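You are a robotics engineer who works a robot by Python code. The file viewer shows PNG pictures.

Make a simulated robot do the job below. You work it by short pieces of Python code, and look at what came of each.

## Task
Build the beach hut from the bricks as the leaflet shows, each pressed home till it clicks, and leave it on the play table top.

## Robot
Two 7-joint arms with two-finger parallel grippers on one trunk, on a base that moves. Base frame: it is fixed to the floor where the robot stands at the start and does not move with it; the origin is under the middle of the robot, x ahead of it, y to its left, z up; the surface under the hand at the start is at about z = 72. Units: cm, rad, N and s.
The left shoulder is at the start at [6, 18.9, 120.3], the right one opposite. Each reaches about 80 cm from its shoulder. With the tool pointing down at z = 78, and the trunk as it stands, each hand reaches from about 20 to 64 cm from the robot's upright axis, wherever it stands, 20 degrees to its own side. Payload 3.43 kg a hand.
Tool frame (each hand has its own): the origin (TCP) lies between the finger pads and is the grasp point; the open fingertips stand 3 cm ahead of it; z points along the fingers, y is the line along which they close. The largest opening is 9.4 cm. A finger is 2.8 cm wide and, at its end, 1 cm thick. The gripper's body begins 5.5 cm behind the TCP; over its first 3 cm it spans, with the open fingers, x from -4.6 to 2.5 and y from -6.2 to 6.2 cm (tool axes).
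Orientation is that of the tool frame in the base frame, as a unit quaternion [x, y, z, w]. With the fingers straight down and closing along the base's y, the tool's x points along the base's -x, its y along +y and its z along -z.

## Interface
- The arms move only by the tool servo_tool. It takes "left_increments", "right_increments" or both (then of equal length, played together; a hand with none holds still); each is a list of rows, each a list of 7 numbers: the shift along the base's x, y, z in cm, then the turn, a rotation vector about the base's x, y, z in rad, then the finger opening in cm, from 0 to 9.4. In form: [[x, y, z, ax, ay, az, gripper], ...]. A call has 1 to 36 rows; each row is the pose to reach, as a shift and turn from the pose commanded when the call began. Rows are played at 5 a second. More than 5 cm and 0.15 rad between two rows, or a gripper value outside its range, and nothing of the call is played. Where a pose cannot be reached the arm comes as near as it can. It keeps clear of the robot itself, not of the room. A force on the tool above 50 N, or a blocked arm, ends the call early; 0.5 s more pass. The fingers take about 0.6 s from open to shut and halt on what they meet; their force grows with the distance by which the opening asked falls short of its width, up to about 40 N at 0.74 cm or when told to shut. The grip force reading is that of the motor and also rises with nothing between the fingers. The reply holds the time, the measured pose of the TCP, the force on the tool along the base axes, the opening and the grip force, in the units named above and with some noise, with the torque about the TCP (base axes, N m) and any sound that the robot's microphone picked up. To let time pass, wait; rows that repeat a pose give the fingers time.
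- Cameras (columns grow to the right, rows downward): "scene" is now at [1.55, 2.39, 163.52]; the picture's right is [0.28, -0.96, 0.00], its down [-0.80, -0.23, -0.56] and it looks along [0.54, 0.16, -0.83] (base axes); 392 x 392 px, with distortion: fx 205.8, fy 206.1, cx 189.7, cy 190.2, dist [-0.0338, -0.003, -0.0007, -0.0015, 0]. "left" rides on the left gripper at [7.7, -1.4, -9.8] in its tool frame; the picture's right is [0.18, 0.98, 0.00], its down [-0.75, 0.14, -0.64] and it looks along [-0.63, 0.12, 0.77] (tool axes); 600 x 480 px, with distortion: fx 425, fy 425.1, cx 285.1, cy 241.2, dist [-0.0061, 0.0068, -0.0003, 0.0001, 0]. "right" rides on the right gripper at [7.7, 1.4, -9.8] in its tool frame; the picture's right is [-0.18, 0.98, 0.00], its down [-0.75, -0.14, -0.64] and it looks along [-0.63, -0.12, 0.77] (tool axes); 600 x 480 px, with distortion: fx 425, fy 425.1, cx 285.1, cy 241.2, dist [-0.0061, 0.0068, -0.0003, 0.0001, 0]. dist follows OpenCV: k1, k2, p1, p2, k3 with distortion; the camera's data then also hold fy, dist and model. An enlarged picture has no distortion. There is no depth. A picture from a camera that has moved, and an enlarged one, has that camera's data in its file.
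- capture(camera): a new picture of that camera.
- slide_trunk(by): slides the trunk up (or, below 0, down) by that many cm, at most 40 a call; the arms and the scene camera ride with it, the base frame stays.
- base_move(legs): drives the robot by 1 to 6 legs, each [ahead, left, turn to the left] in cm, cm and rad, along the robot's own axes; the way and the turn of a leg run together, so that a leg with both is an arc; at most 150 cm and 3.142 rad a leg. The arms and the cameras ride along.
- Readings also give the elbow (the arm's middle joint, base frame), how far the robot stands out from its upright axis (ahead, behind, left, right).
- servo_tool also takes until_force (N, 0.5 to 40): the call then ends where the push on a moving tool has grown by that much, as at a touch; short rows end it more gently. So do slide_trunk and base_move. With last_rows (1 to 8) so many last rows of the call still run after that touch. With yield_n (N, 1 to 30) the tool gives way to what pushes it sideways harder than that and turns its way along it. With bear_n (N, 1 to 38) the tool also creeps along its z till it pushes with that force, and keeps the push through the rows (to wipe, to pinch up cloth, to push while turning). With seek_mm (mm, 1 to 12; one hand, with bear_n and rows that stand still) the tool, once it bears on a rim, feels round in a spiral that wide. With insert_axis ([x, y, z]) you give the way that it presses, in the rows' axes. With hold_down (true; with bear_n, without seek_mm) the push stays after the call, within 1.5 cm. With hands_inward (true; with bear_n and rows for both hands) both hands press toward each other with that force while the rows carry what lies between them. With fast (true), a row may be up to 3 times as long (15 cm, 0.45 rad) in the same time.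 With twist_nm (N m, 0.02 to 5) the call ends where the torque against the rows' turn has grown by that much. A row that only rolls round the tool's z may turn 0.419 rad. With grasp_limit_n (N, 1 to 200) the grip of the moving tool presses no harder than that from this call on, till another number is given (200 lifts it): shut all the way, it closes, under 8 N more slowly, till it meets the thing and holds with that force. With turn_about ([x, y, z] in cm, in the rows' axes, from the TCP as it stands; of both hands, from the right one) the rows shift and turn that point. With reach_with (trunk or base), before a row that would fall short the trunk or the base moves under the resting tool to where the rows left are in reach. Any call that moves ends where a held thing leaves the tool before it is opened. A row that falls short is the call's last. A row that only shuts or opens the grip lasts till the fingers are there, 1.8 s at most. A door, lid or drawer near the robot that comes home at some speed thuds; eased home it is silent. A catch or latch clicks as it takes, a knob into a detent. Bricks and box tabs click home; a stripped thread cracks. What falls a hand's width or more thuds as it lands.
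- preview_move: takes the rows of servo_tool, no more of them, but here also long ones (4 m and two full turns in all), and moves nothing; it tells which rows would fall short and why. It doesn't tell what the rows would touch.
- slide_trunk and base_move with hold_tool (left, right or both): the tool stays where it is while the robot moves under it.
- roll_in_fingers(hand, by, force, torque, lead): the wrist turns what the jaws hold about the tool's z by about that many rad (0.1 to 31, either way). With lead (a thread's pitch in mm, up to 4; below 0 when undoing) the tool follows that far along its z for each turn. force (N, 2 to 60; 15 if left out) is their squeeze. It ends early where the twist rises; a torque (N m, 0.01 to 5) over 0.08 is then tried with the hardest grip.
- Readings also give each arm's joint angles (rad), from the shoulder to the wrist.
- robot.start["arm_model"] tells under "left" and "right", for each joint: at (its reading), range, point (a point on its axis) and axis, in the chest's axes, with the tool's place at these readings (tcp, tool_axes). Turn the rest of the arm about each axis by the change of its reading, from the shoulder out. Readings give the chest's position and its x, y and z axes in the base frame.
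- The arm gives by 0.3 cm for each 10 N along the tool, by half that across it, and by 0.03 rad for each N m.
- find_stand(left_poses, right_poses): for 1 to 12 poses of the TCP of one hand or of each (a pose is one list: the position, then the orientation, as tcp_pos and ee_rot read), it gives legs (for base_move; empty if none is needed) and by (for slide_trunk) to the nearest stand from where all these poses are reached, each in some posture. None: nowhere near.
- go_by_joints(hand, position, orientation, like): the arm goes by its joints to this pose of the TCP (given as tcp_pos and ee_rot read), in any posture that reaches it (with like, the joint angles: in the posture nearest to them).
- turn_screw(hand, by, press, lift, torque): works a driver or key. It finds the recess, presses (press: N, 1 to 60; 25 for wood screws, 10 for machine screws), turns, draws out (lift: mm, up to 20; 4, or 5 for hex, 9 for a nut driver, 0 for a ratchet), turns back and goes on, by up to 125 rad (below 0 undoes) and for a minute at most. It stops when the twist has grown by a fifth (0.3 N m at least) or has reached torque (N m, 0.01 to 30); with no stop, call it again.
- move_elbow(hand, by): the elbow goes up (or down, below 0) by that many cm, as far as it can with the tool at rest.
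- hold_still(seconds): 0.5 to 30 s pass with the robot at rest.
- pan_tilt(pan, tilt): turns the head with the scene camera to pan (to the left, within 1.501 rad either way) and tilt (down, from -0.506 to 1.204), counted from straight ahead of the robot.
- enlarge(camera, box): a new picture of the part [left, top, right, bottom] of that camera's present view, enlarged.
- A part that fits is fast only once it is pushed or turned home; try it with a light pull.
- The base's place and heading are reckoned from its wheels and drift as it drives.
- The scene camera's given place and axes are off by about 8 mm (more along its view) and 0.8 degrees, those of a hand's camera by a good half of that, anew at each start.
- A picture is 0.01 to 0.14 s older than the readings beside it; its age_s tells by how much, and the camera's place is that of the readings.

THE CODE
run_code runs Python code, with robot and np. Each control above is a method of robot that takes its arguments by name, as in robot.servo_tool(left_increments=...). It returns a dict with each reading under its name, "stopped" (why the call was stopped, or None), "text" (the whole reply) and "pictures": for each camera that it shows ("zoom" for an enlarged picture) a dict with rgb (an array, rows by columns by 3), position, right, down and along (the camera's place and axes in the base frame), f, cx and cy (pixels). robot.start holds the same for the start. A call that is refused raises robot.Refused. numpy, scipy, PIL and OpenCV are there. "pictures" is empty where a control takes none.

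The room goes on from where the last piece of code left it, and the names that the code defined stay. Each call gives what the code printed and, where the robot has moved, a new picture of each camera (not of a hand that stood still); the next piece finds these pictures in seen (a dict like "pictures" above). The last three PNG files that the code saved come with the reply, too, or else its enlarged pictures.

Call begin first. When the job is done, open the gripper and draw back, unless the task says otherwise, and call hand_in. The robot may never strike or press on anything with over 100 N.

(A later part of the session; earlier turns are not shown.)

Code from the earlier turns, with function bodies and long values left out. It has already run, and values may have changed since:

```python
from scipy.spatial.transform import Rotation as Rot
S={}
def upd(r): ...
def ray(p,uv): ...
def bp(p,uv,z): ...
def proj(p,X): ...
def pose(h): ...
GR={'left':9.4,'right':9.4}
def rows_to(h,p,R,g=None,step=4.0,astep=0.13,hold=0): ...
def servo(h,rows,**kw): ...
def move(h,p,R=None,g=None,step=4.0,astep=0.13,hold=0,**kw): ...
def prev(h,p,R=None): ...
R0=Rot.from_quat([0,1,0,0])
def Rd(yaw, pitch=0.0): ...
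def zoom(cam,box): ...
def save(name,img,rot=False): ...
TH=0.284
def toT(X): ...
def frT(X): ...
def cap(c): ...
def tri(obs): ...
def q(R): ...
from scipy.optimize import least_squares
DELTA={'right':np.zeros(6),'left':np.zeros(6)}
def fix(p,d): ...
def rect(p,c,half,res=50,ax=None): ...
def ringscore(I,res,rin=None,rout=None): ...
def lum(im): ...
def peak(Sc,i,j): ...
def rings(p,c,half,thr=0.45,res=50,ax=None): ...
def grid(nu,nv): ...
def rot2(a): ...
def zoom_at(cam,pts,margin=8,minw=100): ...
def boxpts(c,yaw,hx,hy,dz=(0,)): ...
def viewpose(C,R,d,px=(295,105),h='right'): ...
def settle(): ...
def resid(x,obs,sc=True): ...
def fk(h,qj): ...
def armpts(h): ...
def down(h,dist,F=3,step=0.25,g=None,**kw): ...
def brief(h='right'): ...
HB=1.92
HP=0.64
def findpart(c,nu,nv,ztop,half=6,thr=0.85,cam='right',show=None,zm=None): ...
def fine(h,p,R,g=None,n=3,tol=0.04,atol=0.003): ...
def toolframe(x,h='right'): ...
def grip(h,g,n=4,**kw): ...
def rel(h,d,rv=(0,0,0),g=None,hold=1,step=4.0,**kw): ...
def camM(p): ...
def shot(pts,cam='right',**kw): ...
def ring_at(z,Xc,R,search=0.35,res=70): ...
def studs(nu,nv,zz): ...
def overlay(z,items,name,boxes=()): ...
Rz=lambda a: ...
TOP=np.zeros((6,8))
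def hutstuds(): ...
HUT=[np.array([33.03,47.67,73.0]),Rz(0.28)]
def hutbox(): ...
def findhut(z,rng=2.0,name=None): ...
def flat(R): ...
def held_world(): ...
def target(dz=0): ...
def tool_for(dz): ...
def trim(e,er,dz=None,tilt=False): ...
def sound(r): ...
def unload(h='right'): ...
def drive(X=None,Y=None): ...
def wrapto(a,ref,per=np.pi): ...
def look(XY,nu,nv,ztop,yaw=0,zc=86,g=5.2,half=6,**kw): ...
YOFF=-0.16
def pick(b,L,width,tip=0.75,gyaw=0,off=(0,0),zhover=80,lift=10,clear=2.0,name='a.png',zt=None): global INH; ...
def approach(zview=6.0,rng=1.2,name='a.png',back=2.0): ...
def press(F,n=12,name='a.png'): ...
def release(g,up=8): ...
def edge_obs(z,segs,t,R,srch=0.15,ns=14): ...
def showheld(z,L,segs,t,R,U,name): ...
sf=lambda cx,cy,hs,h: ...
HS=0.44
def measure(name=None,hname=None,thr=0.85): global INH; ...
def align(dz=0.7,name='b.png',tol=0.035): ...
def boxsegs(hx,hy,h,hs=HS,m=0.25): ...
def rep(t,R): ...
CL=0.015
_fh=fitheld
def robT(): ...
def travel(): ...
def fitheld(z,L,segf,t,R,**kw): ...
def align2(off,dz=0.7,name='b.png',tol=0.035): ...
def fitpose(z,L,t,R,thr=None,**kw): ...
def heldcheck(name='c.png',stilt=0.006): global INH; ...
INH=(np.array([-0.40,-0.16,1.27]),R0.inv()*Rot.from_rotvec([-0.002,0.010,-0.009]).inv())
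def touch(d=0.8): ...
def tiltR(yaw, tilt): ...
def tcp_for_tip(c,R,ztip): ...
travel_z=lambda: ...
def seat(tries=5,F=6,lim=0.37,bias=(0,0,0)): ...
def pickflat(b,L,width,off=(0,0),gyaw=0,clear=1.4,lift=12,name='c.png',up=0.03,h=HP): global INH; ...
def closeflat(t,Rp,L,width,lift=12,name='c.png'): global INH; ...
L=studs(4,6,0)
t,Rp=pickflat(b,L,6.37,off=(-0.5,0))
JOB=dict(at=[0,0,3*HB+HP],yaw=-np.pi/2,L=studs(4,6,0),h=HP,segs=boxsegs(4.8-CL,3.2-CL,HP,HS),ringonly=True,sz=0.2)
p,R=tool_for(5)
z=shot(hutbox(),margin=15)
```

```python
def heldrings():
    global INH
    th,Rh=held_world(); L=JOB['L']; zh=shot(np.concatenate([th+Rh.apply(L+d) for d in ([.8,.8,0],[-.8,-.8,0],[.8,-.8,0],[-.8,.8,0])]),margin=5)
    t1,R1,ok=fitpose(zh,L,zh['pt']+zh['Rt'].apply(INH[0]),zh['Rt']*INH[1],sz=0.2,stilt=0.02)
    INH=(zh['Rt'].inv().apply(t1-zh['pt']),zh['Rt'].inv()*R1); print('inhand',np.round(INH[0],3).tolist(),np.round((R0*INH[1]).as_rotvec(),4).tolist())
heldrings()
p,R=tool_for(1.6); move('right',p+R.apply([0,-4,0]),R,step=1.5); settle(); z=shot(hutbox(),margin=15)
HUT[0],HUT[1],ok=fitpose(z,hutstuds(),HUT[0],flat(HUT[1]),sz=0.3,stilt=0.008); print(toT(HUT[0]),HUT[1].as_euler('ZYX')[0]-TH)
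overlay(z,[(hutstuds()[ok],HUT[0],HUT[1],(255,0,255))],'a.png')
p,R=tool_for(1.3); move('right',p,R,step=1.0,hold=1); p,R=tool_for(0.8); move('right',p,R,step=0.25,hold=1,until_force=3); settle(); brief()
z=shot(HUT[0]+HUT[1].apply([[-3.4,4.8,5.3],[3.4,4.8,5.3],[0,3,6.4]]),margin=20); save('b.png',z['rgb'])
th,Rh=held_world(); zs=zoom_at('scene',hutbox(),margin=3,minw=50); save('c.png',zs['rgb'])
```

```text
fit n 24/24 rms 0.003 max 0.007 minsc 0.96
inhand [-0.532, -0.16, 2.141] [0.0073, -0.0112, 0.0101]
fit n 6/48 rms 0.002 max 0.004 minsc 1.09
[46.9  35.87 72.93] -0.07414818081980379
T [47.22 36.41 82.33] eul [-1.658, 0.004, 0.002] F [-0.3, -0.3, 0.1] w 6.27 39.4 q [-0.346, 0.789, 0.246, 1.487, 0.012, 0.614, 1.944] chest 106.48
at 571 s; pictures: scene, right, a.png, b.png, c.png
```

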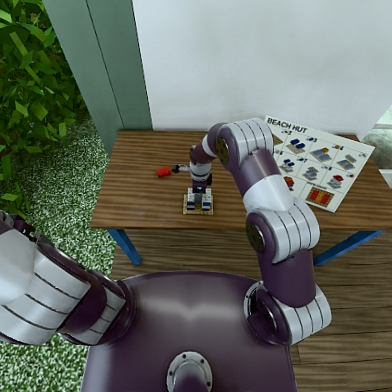

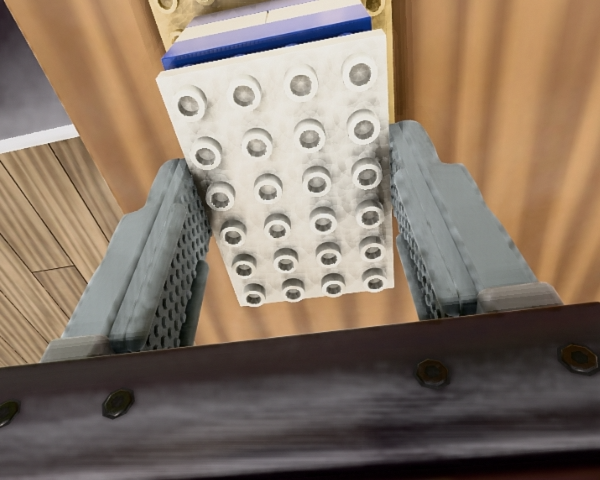

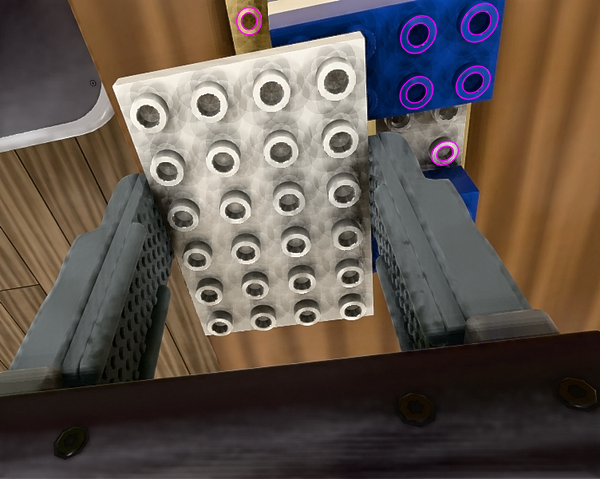

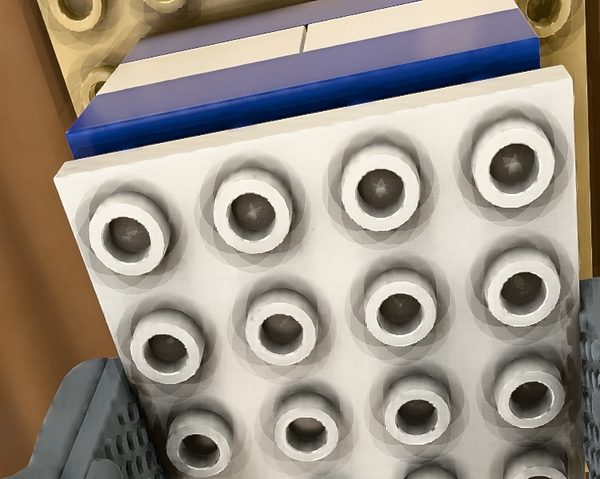

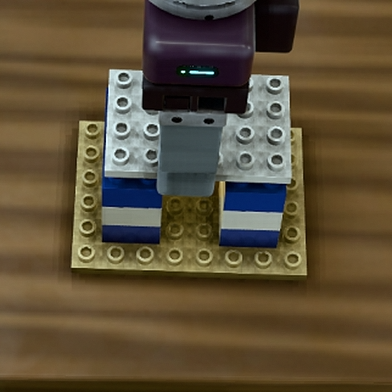

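```python
def fitedges(z,segs,t,R,L=np.zeros((0,3)),it=3,s0=0.45,stilt=0.004,Rref=None,name=None,thr=0.9):
    Rr=R if Rref is None else Rref; sg=np.array(segs,float)
    for k in range(it):
        E=edge_obs(z,segs,t,R,srch=[s0,0.15,0.08][min(k,2)])
        ks=np.array([e[0] for e in E]); ss=np.array([e[1] for e in E]); U=np.array([e[2] for e in E]); N=np.array([e[3] for e in E]); PX=np.array([e[4] for e in E])
        l=sg[ks,0]+(sg[ks,1]-sg[ks,0])*ss[:,None]
        Lk=np.zeros((0,3))
        if len(L) and k>0:
            o=[ring_at(z,w,R,0.2) for w in t+R.apply(L)]; ok=np.array([a[1] for a in o])>thr; Lk=L[ok]
            if len(Lk): uv=proj(z,np.array([a[0] for a in o])[ok])
        def f(x):
            Rx=Rot.from_rotvec(x[3:6])*Rr
            e2=((proj(z,x[:3]+Rx.apply(l))-U)*N).sum(1)/PX/0.012
            e=[]
            if len(Lk):
                W=x[:3]+Rx.apply(Lk); e=((proj(z,W)-uv)/z['f']*np.linalg.norm(W-z['position'],axis=1)[:,None]).ravel()/0.006
            return np.r_[e2,e]
        def ff(x,c):
            r_=f(x); return np.r_[np.sign(r_)*c*np.sqrt(np.log1p((r_/c)**2)),x[3:5]/stilt*2,(x[2]-t[2])/0.2]
        x=np.r_[t,(R*Rr.inv()).as_rotvec()]
        for c in ((20,5,1.5) if k==0 else (1.5,)): x=least_squares(ff,x,args=(c,)).x
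        t=x[:3]; R=Rot.from_rotvec(x[3:6])*Rr
    e2=f(x)[:len(E)]*0.012
    print('edges',[round(float(np.median(e2[ks==k])),3) for k in np.unique(ks)],'rings',len(Lk))
    if name: showheld(z,Lk,segs,t,R,U,name)
    return t,R
w=3.2-CL; y=4.8-CL
ZB=[k*HB-HS for k in range(4)]
WALLSEG=[([-3,y,ZB[2]],[3,y,ZB[2]]),([-3,y,ZB[1]],[0.3,y,ZB[1]]),([-w,y,ZB[2]+.15],[-w,y,ZB[3]-.15]),([w,y,ZB[2]+.15],[w,y,ZB[3]-.15]),([-w,y,ZB[1]+.15],[-w,y,ZB[2]-.15]),
         ([-4.785,6.3,-HS],[-4.785,4.8,-HS]),([4.785,4.0,-HS],[4.785,0,-HS])]
def measureE(segs,box,name='a.png',s0=0.15,rings_=True):
    z=shot(HUT[0]+HUT[1].apply(box),margin=20)
    Rref=flat(HUT[1]); Rref=Rot.from_rotvec(z['Rt'].apply(TILTB))*Rref
    t2,R2=fitedges(z,segs,HUT[0],Rref,L=hutstuds() if rings_ else np.zeros((0,3)),s0=s0,name=name,stilt=0.005); HUT[0],HUT[1]=t2,R2
    t1,R1=z['pt']+z['Rt'].apply(INH[0]),z['Rt']*INH[1]; hb=JOB['h']+HS
    e=R2.inv().apply(t1+R1.apply([0,0,-hb])-t2)-(np.array(JOB['at'])-[0,0,hb]); er=(R2.inv()*R1*Rz(-JOB['yaw'])).as_rotvec()
    print('err',np.round(e,3).tolist(),'rot',np.round(er,4).tolist(),'hut',np.round(toT(t2),2).tolist(),np.round(R2.as_euler('ZYX')-[TH,0,0],3).tolist())
    return e,er
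TILTB=np.array([-0.007,-0.006,0])   # apparent lean of level things, in tool axes
WBOX=[[-4.8,6,-0.4],[4.8,2,-0.4],[-3.4,4.8,5.3],[3.4,4.8,5.3]]
e,er=measureE(WALLSEG,WBOX,s0=0.45)
```

```text
edges [-0.001, 0.001, 0.005, 0.02, -0.001, -0.0, -0.001] rings 0
err [0.119, -0.138, 0.77] rot [0.0013, -0.0008, -0.0027] hut [46.96, 35.92, 72.87] [-0.073, -0.005, -0.005]
at 571 s; pictures: a.png
```

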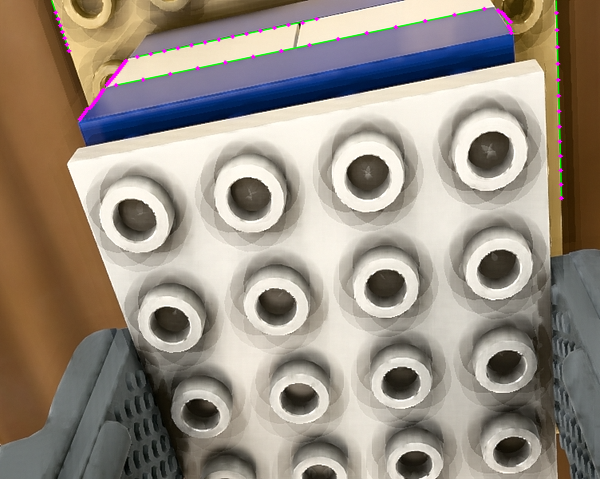

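```python
def trim2(e,er,dz=None,gain=0.8):
    trim([e[0]*gain,e[1]*gain,e[2]],[0,0,er[2] if abs(er[2])>0.004 else 0],dz)
def alignE(mf,dz=0.58,tol=0.04,n=6):
    e,er=mf()
    for i in range(n):
        if np.hypot(e[0],e[1])<tol and abs(er[2])<0.006 and e[2]<dz+0.1: break
        trim2(e,er,dz); e,er=mf()
    return e,er
def seatE(mf,tries=5,lim=0.37):
    r=down('right',0.7,F=4,step=0.05); settle(); e,er=mf()
    for i in range(tries):
        if e[2]<lim and np.hypot(e[0],e[1])<0.08: return True,e,er
        d=-flat(HUT[1]).apply([e[0],e[1],0]); rel('right',d*0.7+[0,0,0.1],(0,0,-er[2] if abs(er[2])>0.005 else 0),hold=2)
        r=down('right',0.6,F=4,step=0.05); settle(); e,er=mf()
    return e[2]<lim and np.hypot(e[0],e[1])<0.08,e,er
mf=lambda: measureE(WALLSEG,WBOX,s0=0.3)
e,er=alignE(mf); ok,e,er=seatE(mf,tries=3); print(ok); heldrings()
zs=zoom_at('scene',hutbox(),margin=3,minw=50); save('c.png',zs['rgb'])
```

```text
edges [-0.001, 0.002, 0.001, 0.028, -0.001, -0.001, -0.0] rings 0
err [0.123, -0.138, 0.773] rot [0.0013, -0.0003, -0.003] hut [46.96, 35.92, 72.87] [-0.072, -0.006, -0.005]
edges [0.001, 0.001, 0.009, -0.004, -0.001, -0.001, 0.001] rings 0
err [0.103, -0.016, 0.514] rot [-0.0004, 0.0012, -0.0038] hut [47.01, 36.08, 72.69] [-0.073, -0.009, -0.004]
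edges [0.009, -0.004, 0.003, -0.042, -0.0, -0.008, 0.001] rings 0
err [-0.242, -0.121, 1.663] rot [0.0063, -0.0012, -0.0052] hut [47.12, 35.97, 71.78] [-0.07, -0.006, -0.008]
edges [0.009, -0.006, 0.002, -0.054, -0.001, -0.017, 0.0] rings 0
err [-0.233, -0.169, 1.308] rot [0.0054, -0.0021, -0.0015] hut [47.15, 36.08, 71.93] [-0.074, -0.006, -0.011]
edges [0.013, -0.009, 0.004, -0.009, -0.004, -0.013, 0.002] rings 0
err [-0.188, -0.144, 1.371] rot [-0.0007, 0.0047, -0.0024] hut [47.3, 35.98, 71.75] [-0.073, -0.011, -0.01]
edges [0.01, 0.025, -0.001, -0.002, 0.003, -0.012, 0.003] rings 0
err [-0.068, -0.005, 1.58] rot [-0.0011, 0.0038, -0.0289] hut [47.25, 36.05, 71.25] [-0.046, -0.007, -0.005]
STOPPED: stopped in row 2 (right hand): the force on the tool passed its limit at 55 N (the readings are from after the stop); the commanded pose is now the measured one
edges [-0.007, 0.022, -0.012, 0.011, 0.01, -0.002, 0.0] rings 0
err [0.337, 0.325, 1.103] rot [-0.0028, 0.0042, 0.008] hut [47.15, 36.16, 71.66] [-0.077, -0.005, -0.0]
STOPPED: stopped in row 5 (right hand): the force on the tool changed by as much as was asked; the commanded pose now lies on the row's line, as far along as the tool got
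edges [-0.005, 0.03, 0.003, 0.059, 0.007, -0.004, -0.0] rings 0
err [0.353, 0.327, 1.115] rot [-0.002, 0.0067, 0.0059] hut [47.22, 35.96, 71.58] [-0.073, -0.002, 0.0]
STOPPED: stopped in row 8 (right hand): the force on the tool changed by as much as was asked; the commanded pose now lies on the row's line, as far along as the tool got
edges [0.004, -0.003, 0.002, -0.003, -0.002, 0.0, 0.01] rings 0
err [0.008, 0.033, 1.766] rot [0.005, 0.0166, 0.0042] hut [47.43, 35.91, 70.91] [-0.073, -0.012, -0.008]
STOPPED: stopped in row 7 (right hand): the force on the tool changed by as much as was asked; the commanded pose now lies on the row's line, as far along as the tool got
edges [0.005, -0.005, 0.004, -0.003, -0.004, 0.003, 0.032] rings 0
err [0.014, 0.033, 1.744] rot [0.0033, 0.0206, 0.0023] hut [47.31, 35.82, 71.06] [-0.071, -0.015, -0.008]
STOPPED: stopped in row 7 (right hand): the force on the tool changed by as much as was asked; the commanded pose now lies on the row's line, as far along as the tool got
edges [0.009, -0.001, 0.004, -0.005, -0.002, -0.016, 0.014] rings 0
err [0.012, 0.033, 1.71] rot [0.0017, 0.022, 0.0001] hut [47.27, 35.79, 71.1] [-0.068, -0.016, -0.007]
False
fit n 24/24 rms 0.003 max 0.007 minsc 0.99
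inhand [-0.546, -0.175, 1.999] [0.0202, -0.027, 0.0055]
at 590 s; hardest force stop 55 N; pictures: scene, right, a.png, c.png
```

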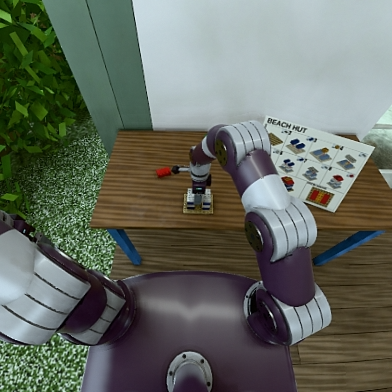

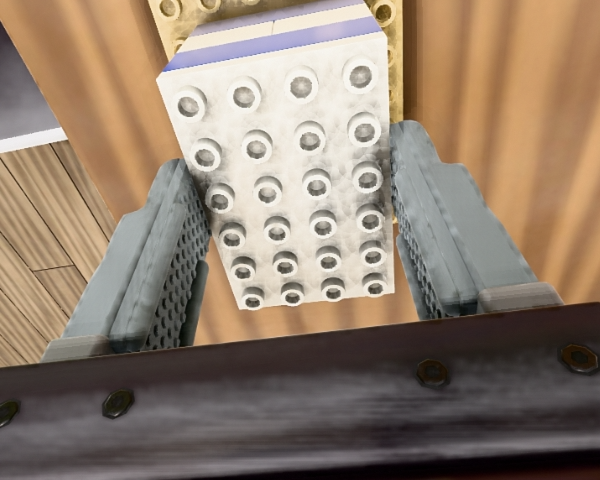

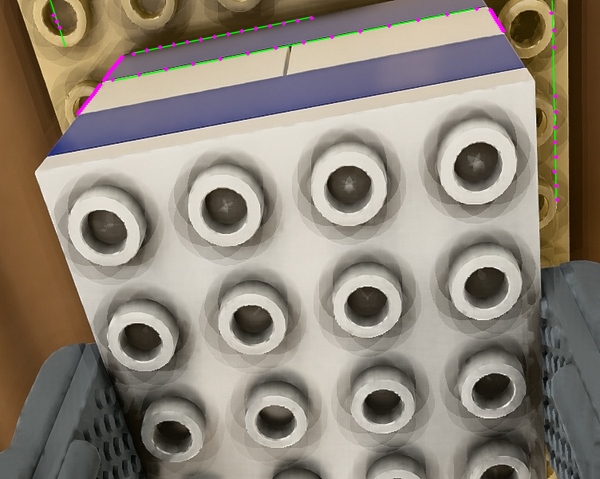

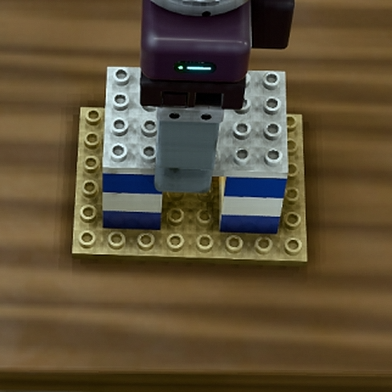

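```python
HEARD=[]
def servo(h,rows,**kw):
    r=robot.servo_tool(**{h+'_increments':rows},**kw); upd(r); GR[h]=rows[-1][6]
    if r['stopped']: print('STOPPED:',r['stopped'][:75])
    for l in r['text'].split('\n'):
        if l.startswith('heard'): print('>>>',l); HEARD.append((r['time_s'],l))
    return r
def trim(e,er,dz=None,tilt=False):
    R=flat(HUT[1]); d=-R.apply([e[0],e[1],0 if dz is None else np.clip(e[2]-dz,-0.5,0.5)])
    rv=np.array([0,0,-er[2]])
    p,Rc=pose('right'); arm=Rc.apply(INH[0])-[0,0,JOB['h']+HS]
    d=d-np.cross(rv,arm)
    rel('right',d,rv,hold=2,step=0.25,until_force=5); settle()
brief(); print(settle()['right_mean force'])
th,Rh=held_world(); HUT[0]=th-[0,0,3*HB+HP]; HUT[1]=Rz(TH-0.073); print(toT(HUT[0]))
e,er=measureE(WALLSEG,WBOX,s0=0.12)
z=zoom('right',[150,20,250,100]); save('b.png',z['rgb']); z=zoom('right',[310,0,410,80]); save('c.png',z['rgb'])
```

```text
T [47.42 36.54 81.37] eul [-1.649, 0.01, -0.013] F [-0.4, -0.2, -0.4] w 6.28 39.7 q [-0.344, 0.82, 0.25, 1.452, 0.023, 0.625, 1.925] chest 106.5
[-0.24, 0.31, -0.02]
[47.18 36.04 72.97]
edges [-0.028, 0.008, -0.004, -0.013, 0.0, 0.003, 0.001] rings 0
err [0.096, -0.235, -0.032] rot [-0.0144, 0.0124, 0.0037] hut [47.2, 36.05, 72.98] [-0.076, -0.019, -0.006]
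at 591 s; pictures: scene, a.png, b.png, c.png
```

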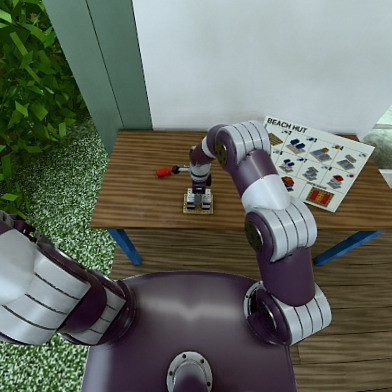

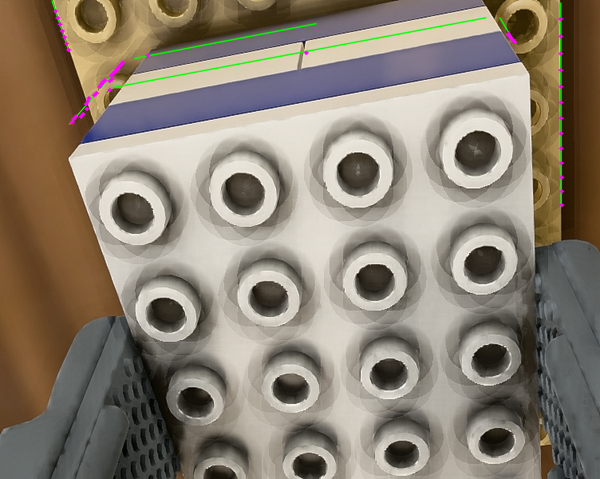

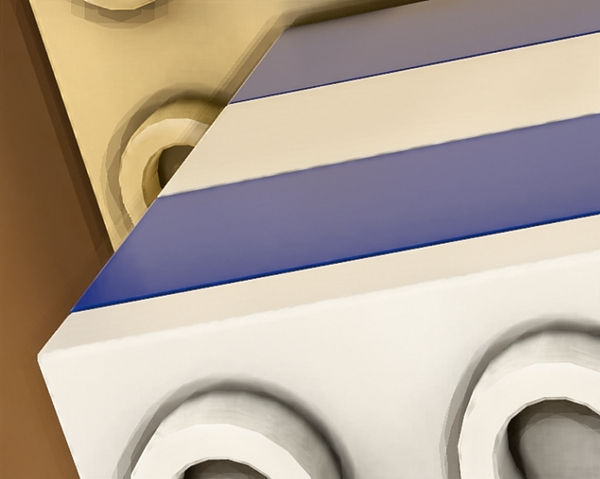

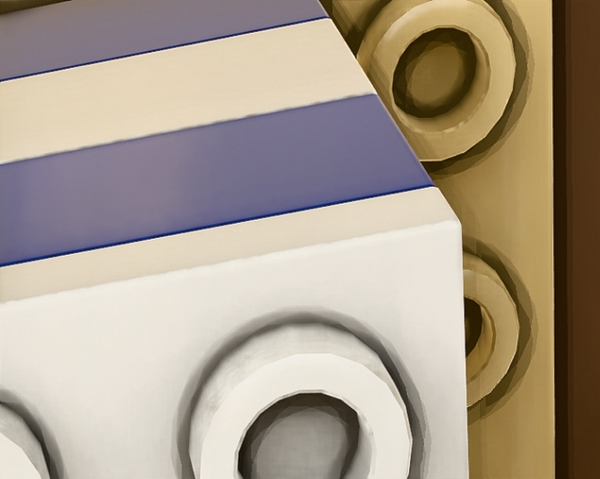

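```python
r=servo('right',[[0,0,0,0,0,0,0]]*16,bear_n=38); brief(); heldrings()
unload(); grip('right',7.6,4); rel('right',[0,0,3],step=1); rel('right',[0,0,6],step=2)
TOP[1:5,1:7]=3*HB+HP
move('right',frT([37,36,88]),Rd(TH-0.07,-0.25)); settle(); brief()
z=shot(hutbox(),margin=10); findhut(z,rng=1.0,name='a.png'); save('b.png',z['rgb'])
```

```text
T [47.46 36.56 81.36] eul [-1.649, 0.01, -0.013] F [-2.1, -4.8, 39.6] w 6.28 40.4 q [-0.342, 0.836, 0.246, 1.433, 0.023, 0.635, 1.922] chest 106.65
fit n 24/24 rms 0.003 max 0.008 minsc 0.98
inhand [-0.542, -0.176, 1.991] [0.0197, -0.0274, 0.0057]
unloaded 5.16
T [36.87 36.14 87.92] eul [-0.075, -0.253, 0.008] F [0.8, 1.1, -0.3] w 7.58 0.1 q [-0.497, 0.248, 0.48, 2.012, -0.6, 0.211, 1.098] chest 106.51
hut match 33.6 of 48, shift [ 0.24 -0.27] turn 0.000 next 18.3
fit n 34/48 rms 0.014 max 0.038 minsc 1.06
hut T [47.46 35.75 72.8 ] [-0.0728, -0.0011, 0.0025]
at 606 s; pictures: scene, right, a.png, b.png
```

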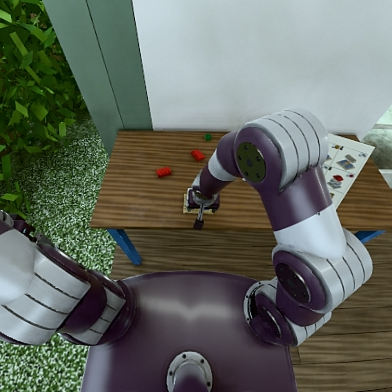

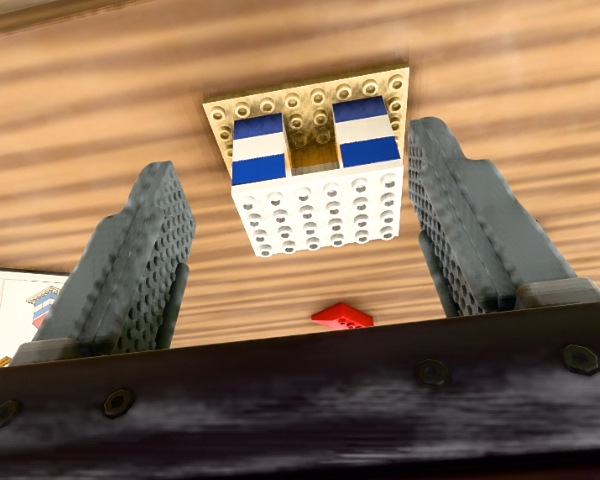

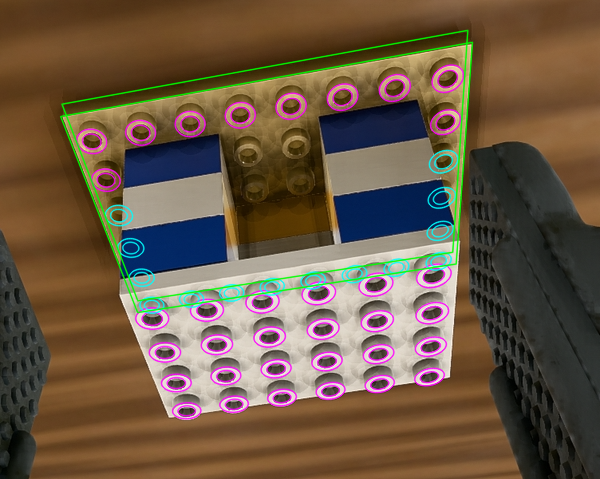

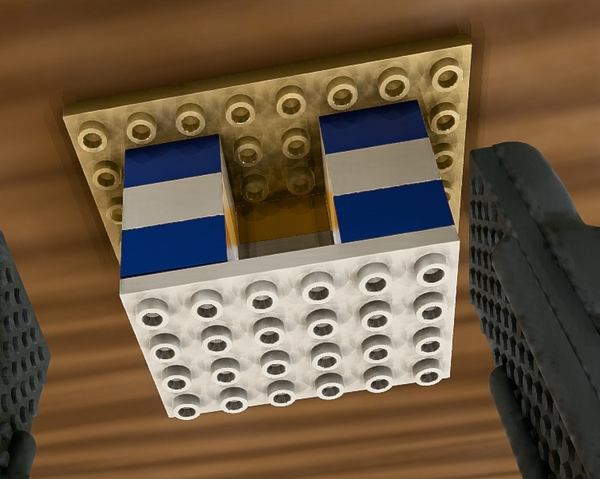

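```python
LH=hutstuds(); Lb=LH[LH[:,2]==0]; Lp=LH[LH[:,2]>6]
tb,Rb,ok=fitpose(z,Lb,HUT[0],HUT[1],thr=0.8,stilt=0.02); tp,Rp,ok=fitpose(z,Lp,HUT[0],HUT[1],thr=0.8,stilt=0.05)
c=Lp.mean(0); print('plate centre vs base',np.round(Rb.inv().apply(tp+Rp.apply(c)-tb)-c,3),'rot',np.round((Rb.inv()*Rp).as_rotvec(),4).tolist())
print(np.round(Rb.as_euler('ZYX'),4).tolist(),np.round(Rp.as_euler('ZYX'),4).tolist())
z1=zoom('right',[215,125,315,205]); z2=zoom('right',[320,110,420,190]); save('a.png',z1['rgb'],True); save('b.png',z2['rgb'],True)
```

```text
fit n 11/24 rms 0.005 max 0.020 minsc 0.84
fit n 24/24 rms 0.002 max 0.006 minsc 1.07
plate centre vs base [0.03 0.03 0.04] rot [-0.0127, -0.0017, -0.002]
[0.2128, -0.0053, 0.0084] [0.2108, -0.007, -0.0042]
at 606 s; pictures: a.png, b.png
```

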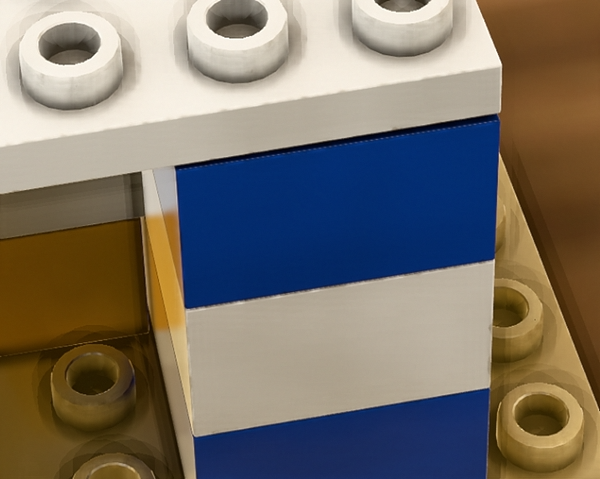

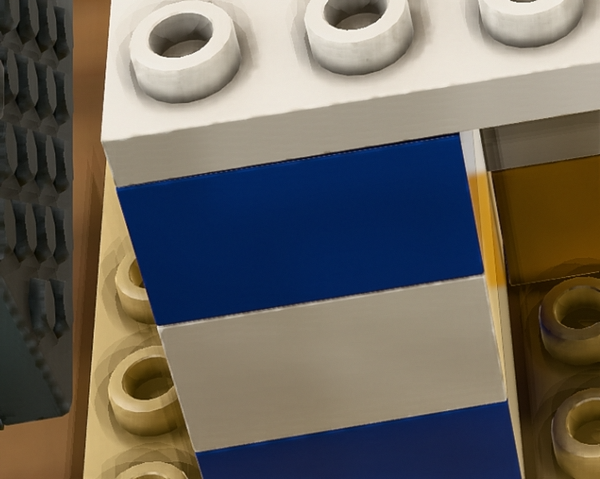

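```python
HUT[0],HUT[1]=tb,Rb
def poke(x,y,ztop,F=38,n=14,yaw=0,g=0.0,extra=0):
    R=Rd(HUT[1].as_euler('ZYX')[0]+yaw); c=HUT[0]+flat(HUT[1]).apply([x,y,ztop])
    p=c+[0,0,3.19]-R.apply([0,YOFF,0])
    move('right',p+[0,0,3],R,g=g,step=2.5,hold=2); move('right',p+[0,0,0.7],R,step=0.8,hold=1,until_force=4)
    r=down('right',1.2,F=4,step=0.1); z0=S['right_tcp_pos'][2]
    r=servo('right',[[0,0,0,0,0,0,g]]*n,bear_n=F); print('sank %.2f'%(z0-S['right_tcp_pos'][2]),'F',S['right_ft_force'],S['right_torque'])
    return r
move('right',frT([44,34,90]),Rd(TH-0.07)); brief()
r=poke(0,-3.2,3*HB+HP); brief()
```

```text
T [44.17 34.01 89.85] eul [-0.072, 0.008, 0.005] F [0.7, 0.1, -0.4] w 7.58 0.0 q [-0.312, 0.614, 0.091, 1.759, 0.009, 0.682, 0.328] chest 106.58
STOPPED: stopped in row 7 (right hand): the force on the tool changed by as much as 
>>> heard: click
sank 0.27 F [-2.7, -4.3, 39.3] [-0.13, 0.29, 0.03]
T [47.03 32.87 82.33] eul [-0.074, -0.006, 0.003] F [-2.7, -4.3, 39.3] w 0.02 31.2 q [-0.271, 0.831, 0.131, 1.597, 0.002, 0.581, 0.291] chest 106.69
at 614 s; pictures: scene, right
```

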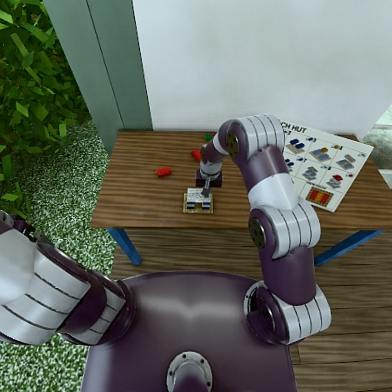

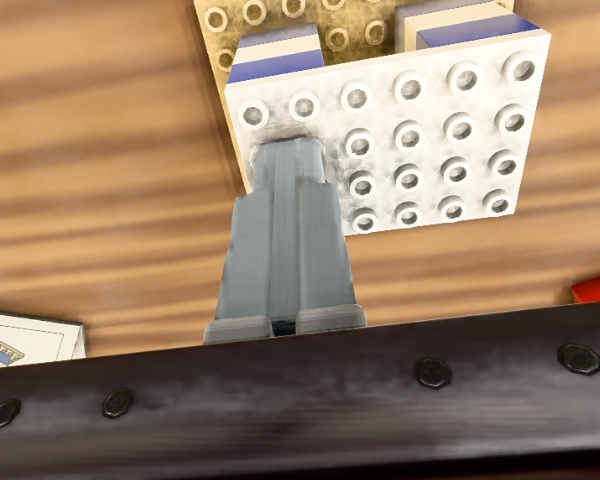

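```python
rel('right',[0,0,3.5],step=0.8)
r=poke(0,3.2,3*HB+HP); rel('right',[0,0,3.5],step=0.8)
move('right',frT([37,36,87]),Rd(TH-0.07),g=9.0); settle(); brief()
z=shot(hutbox(),margin=10); findhut(z,rng=0.8)
tb,Rb,ok=fitpose(z,Lb,HUT[0],HUT[1],thr=0.8,stilt=0.02); tp,Rp,ok=fitpose(z,Lp,HUT[0],HUT[1],thr=0.8,stilt=0.05)
print('plate centre vs base',np.round(Rb.inv().apply(tp+Rp.apply(c)-tb)-c,3),'rot',np.round((Rb.inv()*Rp).as_rotvec(),4).tolist())
for nm,sy in (('a.png',-1),('b.png',1)):
    z1=shot(HUT[0]+HUT[1].apply([[-3.2,sy*1.2,3],[-3.2,sy*5.2,3],[-3.2,sy*1.2,6.4],[-3.2,sy*5.2,6.4]]),margin=3); save(nm,z1['rgb'],True)
```

```text
STOPPED: stopped in row 8 (right hand): the force on the tool changed by as much as 
sank 0.02 F [-2.9, -5.0, 38.3] [-0.16, 0.23, -0.02]
T [36.84 35.84 87.1 ] eul [-0.074, -0.009, 0.005] F [0.2, 0.3, 0.8] w 8.96 0.0 q [-0.421, 0.469, 0.248, 1.969, 0.003, 0.447, 0.44] chest 106.49
hut match 31.5 of 48, shift [0.06 0.23] turn 0.000 next 0.0
fit n 34/48 rms 0.004 max 0.008 minsc 1.03
hut T [47.41 35.97 72.98] [-0.0729, -0.0049, 0.0084]
fit n 10/24 rms 0.003 max 0.007 minsc 1.04
fit n 24/24 rms 0.001 max 0.003 minsc 1.09
plate centre vs base [ 0.04  0.01 -0.02] rot [-0.0016, 0.0015, -0.0001]
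at 626 s; pictures: scene, right, left, a.png, b.png
```

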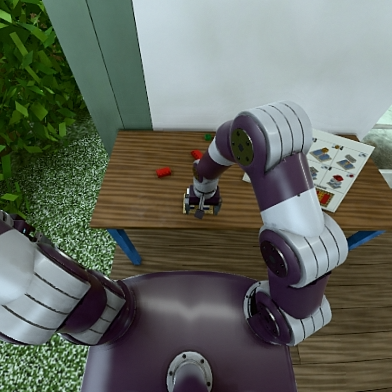

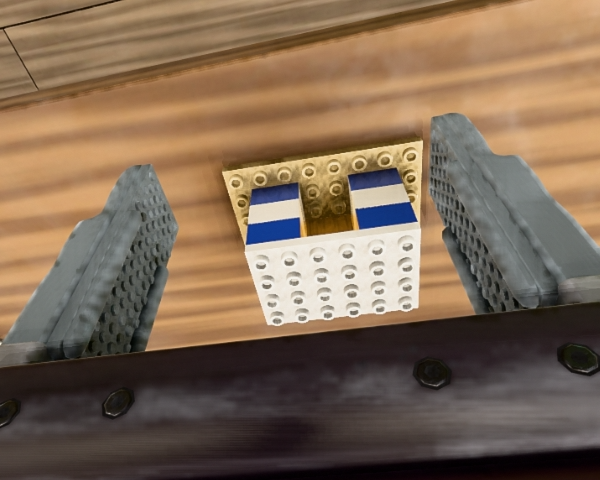

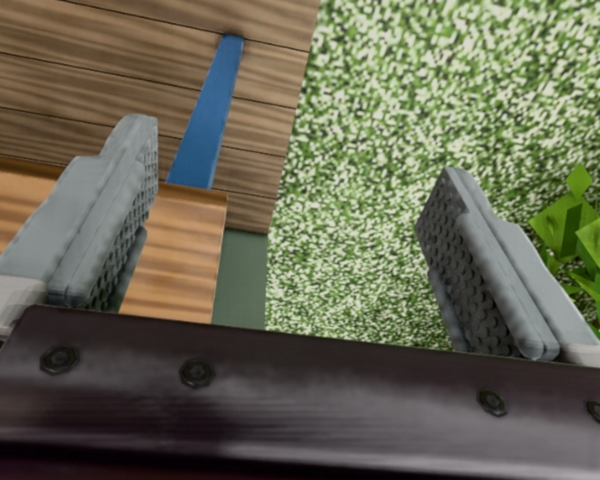

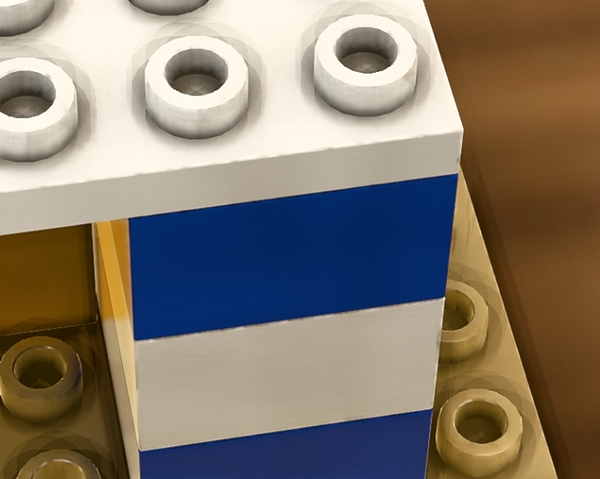

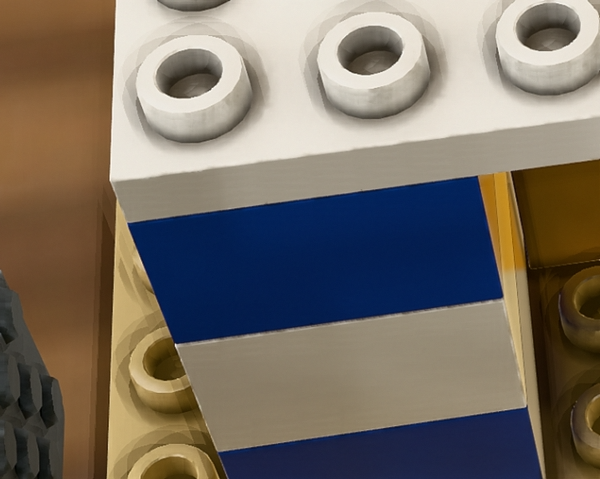

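```python
move('right',frT([42,36,93]),Rd(TH-0.04))
drive(X=25,Y=41.5)
move('right',frT([62.5,52,86]),Rd(TH+0.1),g=8.2); settle(); brief()
```

```text
robot T [25.04 41.12] hd 0.227 ['stops so far: 1, the hardest at 55 N']
T [62.63 52.08 86.15] eul [0.098, 0.001, 0.004] F [0.3, -0.6, -0.3] w 8.15 0.1 q [-0.792, 0.717, 0.162, 1.6, 0.005, 0.658, 0.634] chest 106.49
at 631 s; pictures: scene, right, left
```

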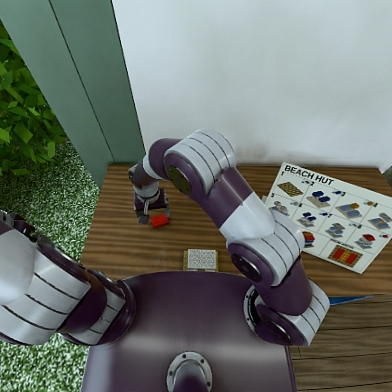

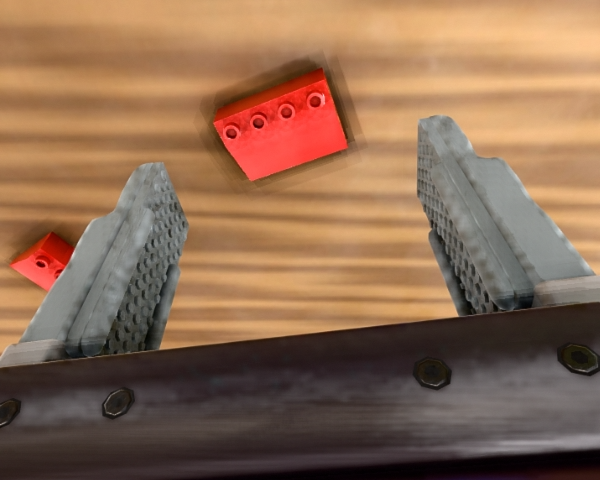

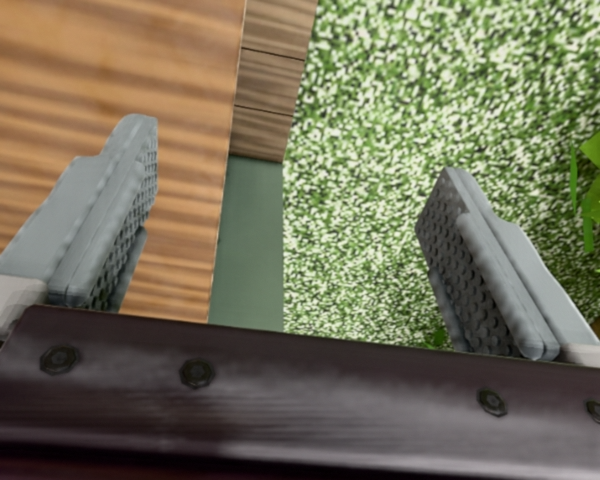

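```python
pr=fix(seen['right'],DELTA['right']); c0=bp(pr,[273,117],74.25)[0]
b=findpart(c0,4,1,74.25,half=4.5,show='a.png'); b[3]=wrapto(b[3],TH)
LS=studs(4,1,0)+[-1.6,0,0]
b[:2]+=1.6*np.array([np.cos(b[3]),np.sin(b[3])])
pick(b,LS,6.37,tip=0.3,clear=1.6,lift=6,name='b.png')
def slopesegs(lip=0.64):
    hx,hy=2.4-CL,3.2-CL; zb=-HS-HB
    return [([-hx,-hy+.25,zb],[-hx,hy-.25,zb]),([-hx,-hy,zb+.1],[-hx,-hy,zb+1.3]),([-hx,hy,zb+.1],[-hx,hy,zb+1.3]),
            ([hx,-hy+.4,zb+lip],[hx,hy-.6,zb+lip])]
th,Rh=held_world(); zh=shot(th+Rh.apply([[sx*2.5,sy*3.3,zz] for sx in(-1,1) for sy in(-1,1) for zz in(0,-2.4)]),margin=5)
t,R,U=_fh(zh,LS,slopesegs,th,flat(Rh),par=(0.5,),free=True,thr=0.6,stilt=0.005)
print(zh['Rt'].inv().apply(t-zh['pt']),np.round((R.inv()*zh['Rt']*R0.inv()).as_rotvec(),4).tolist())
showheld(zh,LS,slopesegs(0.5),t,R,U,'c.png')
```

```text
part: n 4 / 4 rings 4 T [64.23 50.88 74.18] yaw-TH 0.296 rms 0.003 sc 1.44
fit n 4/4 rms 0.002 max 0.003 minsc 1.21
T [65.62 51.29 75.39] eul [0.3, 0.005, 0.006] F [0.1, -0.6, -0.1] w 7.96 0.0 q [-0.735, 0.997, 0.209, 1.408, 0.012, 0.527, 0.368] chest 106.49
fit n 4/4 rms 0.001 max 0.002 minsc 1.14
before grip [-0.17 -0.08  1.24]
T [65.54 51.35 75.38] eul [0.298, 0.008, 0.002] F [-0.3, 0.3, -1.2] w 6.25 39.6 q [-0.735, 0.998, 0.208, 1.403, 0.012, 0.536, 0.368] chest 106.49
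fit n 4/4 rms 0.001 max 0.002 minsc 1.12
inhand [-0.14 -0.16  1.23] [-0.008, 0.012, -0.01] 6.25
held: rings 4 edge med [-0.0, 0.0, 0.0, -0.001] ring rms 0.006 [0.606]
[-0.17 -0.17  1.25] [-0.0048, 0.0277, -0.0079]
at 642 s; pictures: scene, right, a.png, b.png, c.png
```

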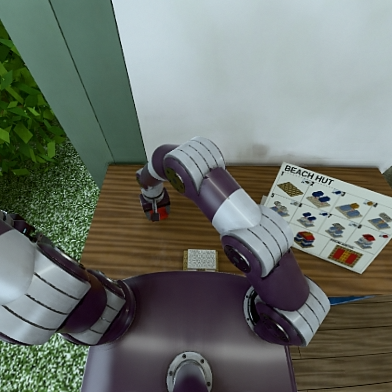

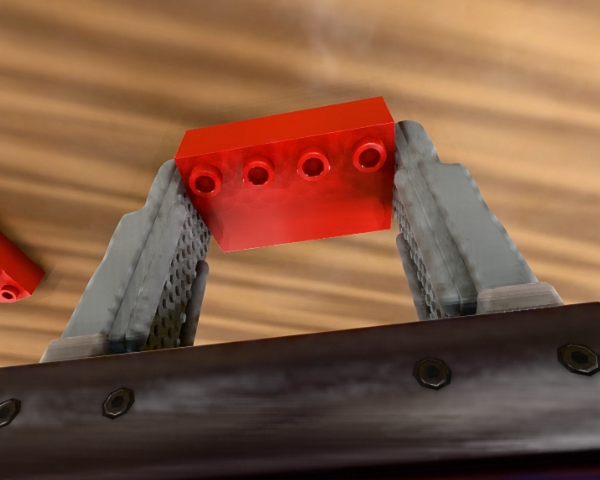

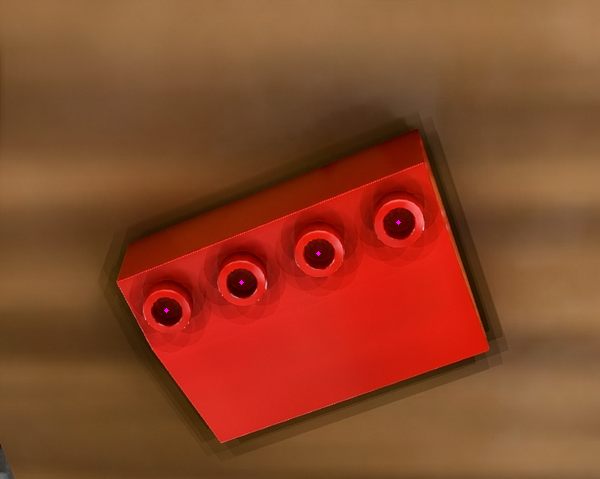

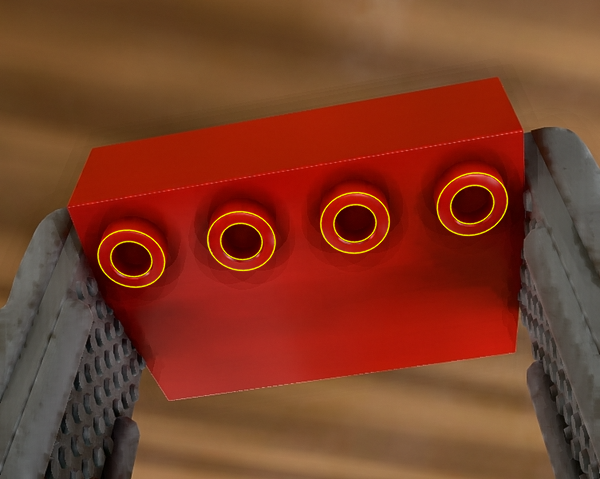

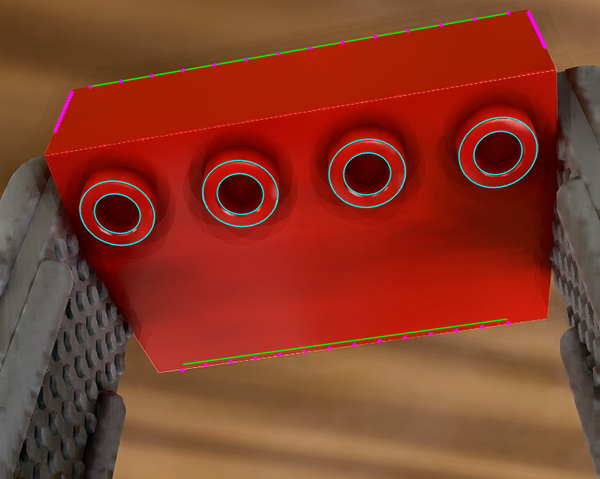

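```python
move('right',frT([62,40,93]),Rd(TH-0.04),step=3)
drive(X=-0.5,Y=42); travel_z(); settle()
ZP=3*HB+HP
JOB=dict(at=[0,-2.4,ZP+HB],yaw=-np.pi/2,L=LS,h=HB,segs=slopesegs(0.62),freeze=True)
p,R=tool_for(6); move('right',p+R.apply([-1,0,0]),R); settle(); brief()
z=shot(hutbox(),margin=15); findhut(z,rng=1.5,name='a.png')
```

```text
robot T [-0.34 42.03] hd 0.226 ['stops so far: 1, the hardest at 55 N']
T [47.08 32.9  88.11] eul [-1.649, -0.001, -0.002] F [0.5, -0.3, 0.1] w 6.25 39.9 q [-0.286, 0.63, 0.218, 1.599, 0.002, 0.693, 1.881] chest 106.54
hut match 11.9 of 48, shift [-0.37  1.48] turn -0.015 next 11.9
fit n 11/48 rms 0.002 max 0.005 minsc 1.11
hut T [47.44 37.42 72.9 ] [-0.0753, -0.0065, -0.0022]
at 651 s; pictures: scene, right, left, a.png
```

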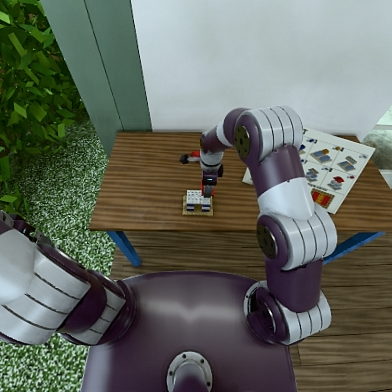

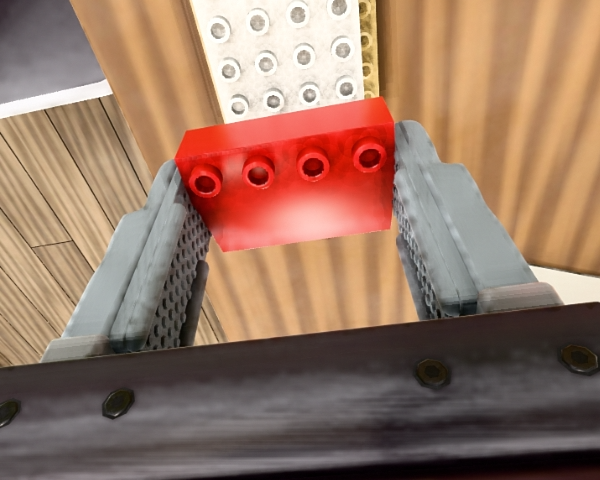

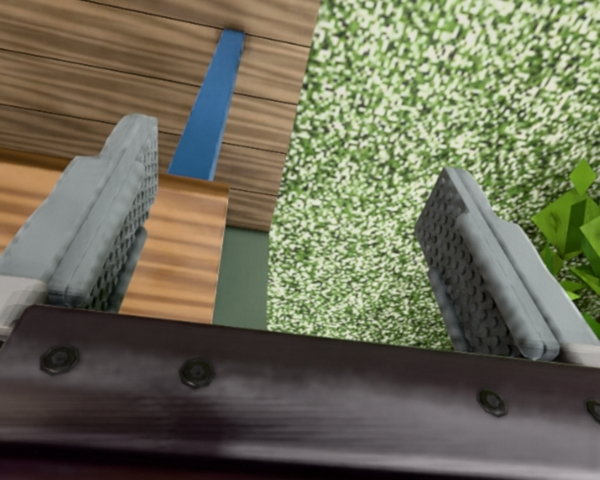

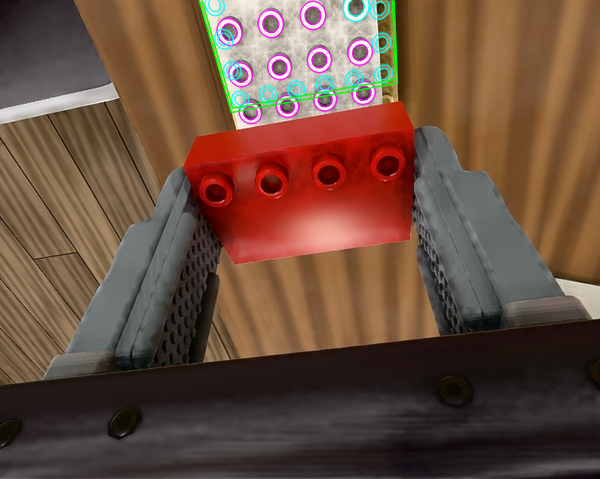

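```python
HUT[0]=HUT[0]+HUT[1].apply([0,-1.6,0])
p,R=tool_for(4); move('right',p+R.apply([3.5,0,0]),R); settle(); brief()
z=shot(hutbox(),margin=15); findhut(z,rng=2.0,name='a.png')
```

```text
T [47.65 37.13 86.44] eul [-1.662, -0.005, 0.004] F [0.2, 0.1, -0.2] w 6.25 40.1 q [-0.377, 0.705, 0.213, 1.525, -0.009, 0.695, 1.986] chest 106.54
hut match 8.0 of 48, shift [-0.4   1.76] turn 0.000 next 8.0
fit n 8/48 rms 0.003 max 0.005 minsc 1.16
hut T [47.41 37.57 72.83] [-0.0768, -0.0073, -0.0064]
at 653 s; pictures: scene, right, a.png
```

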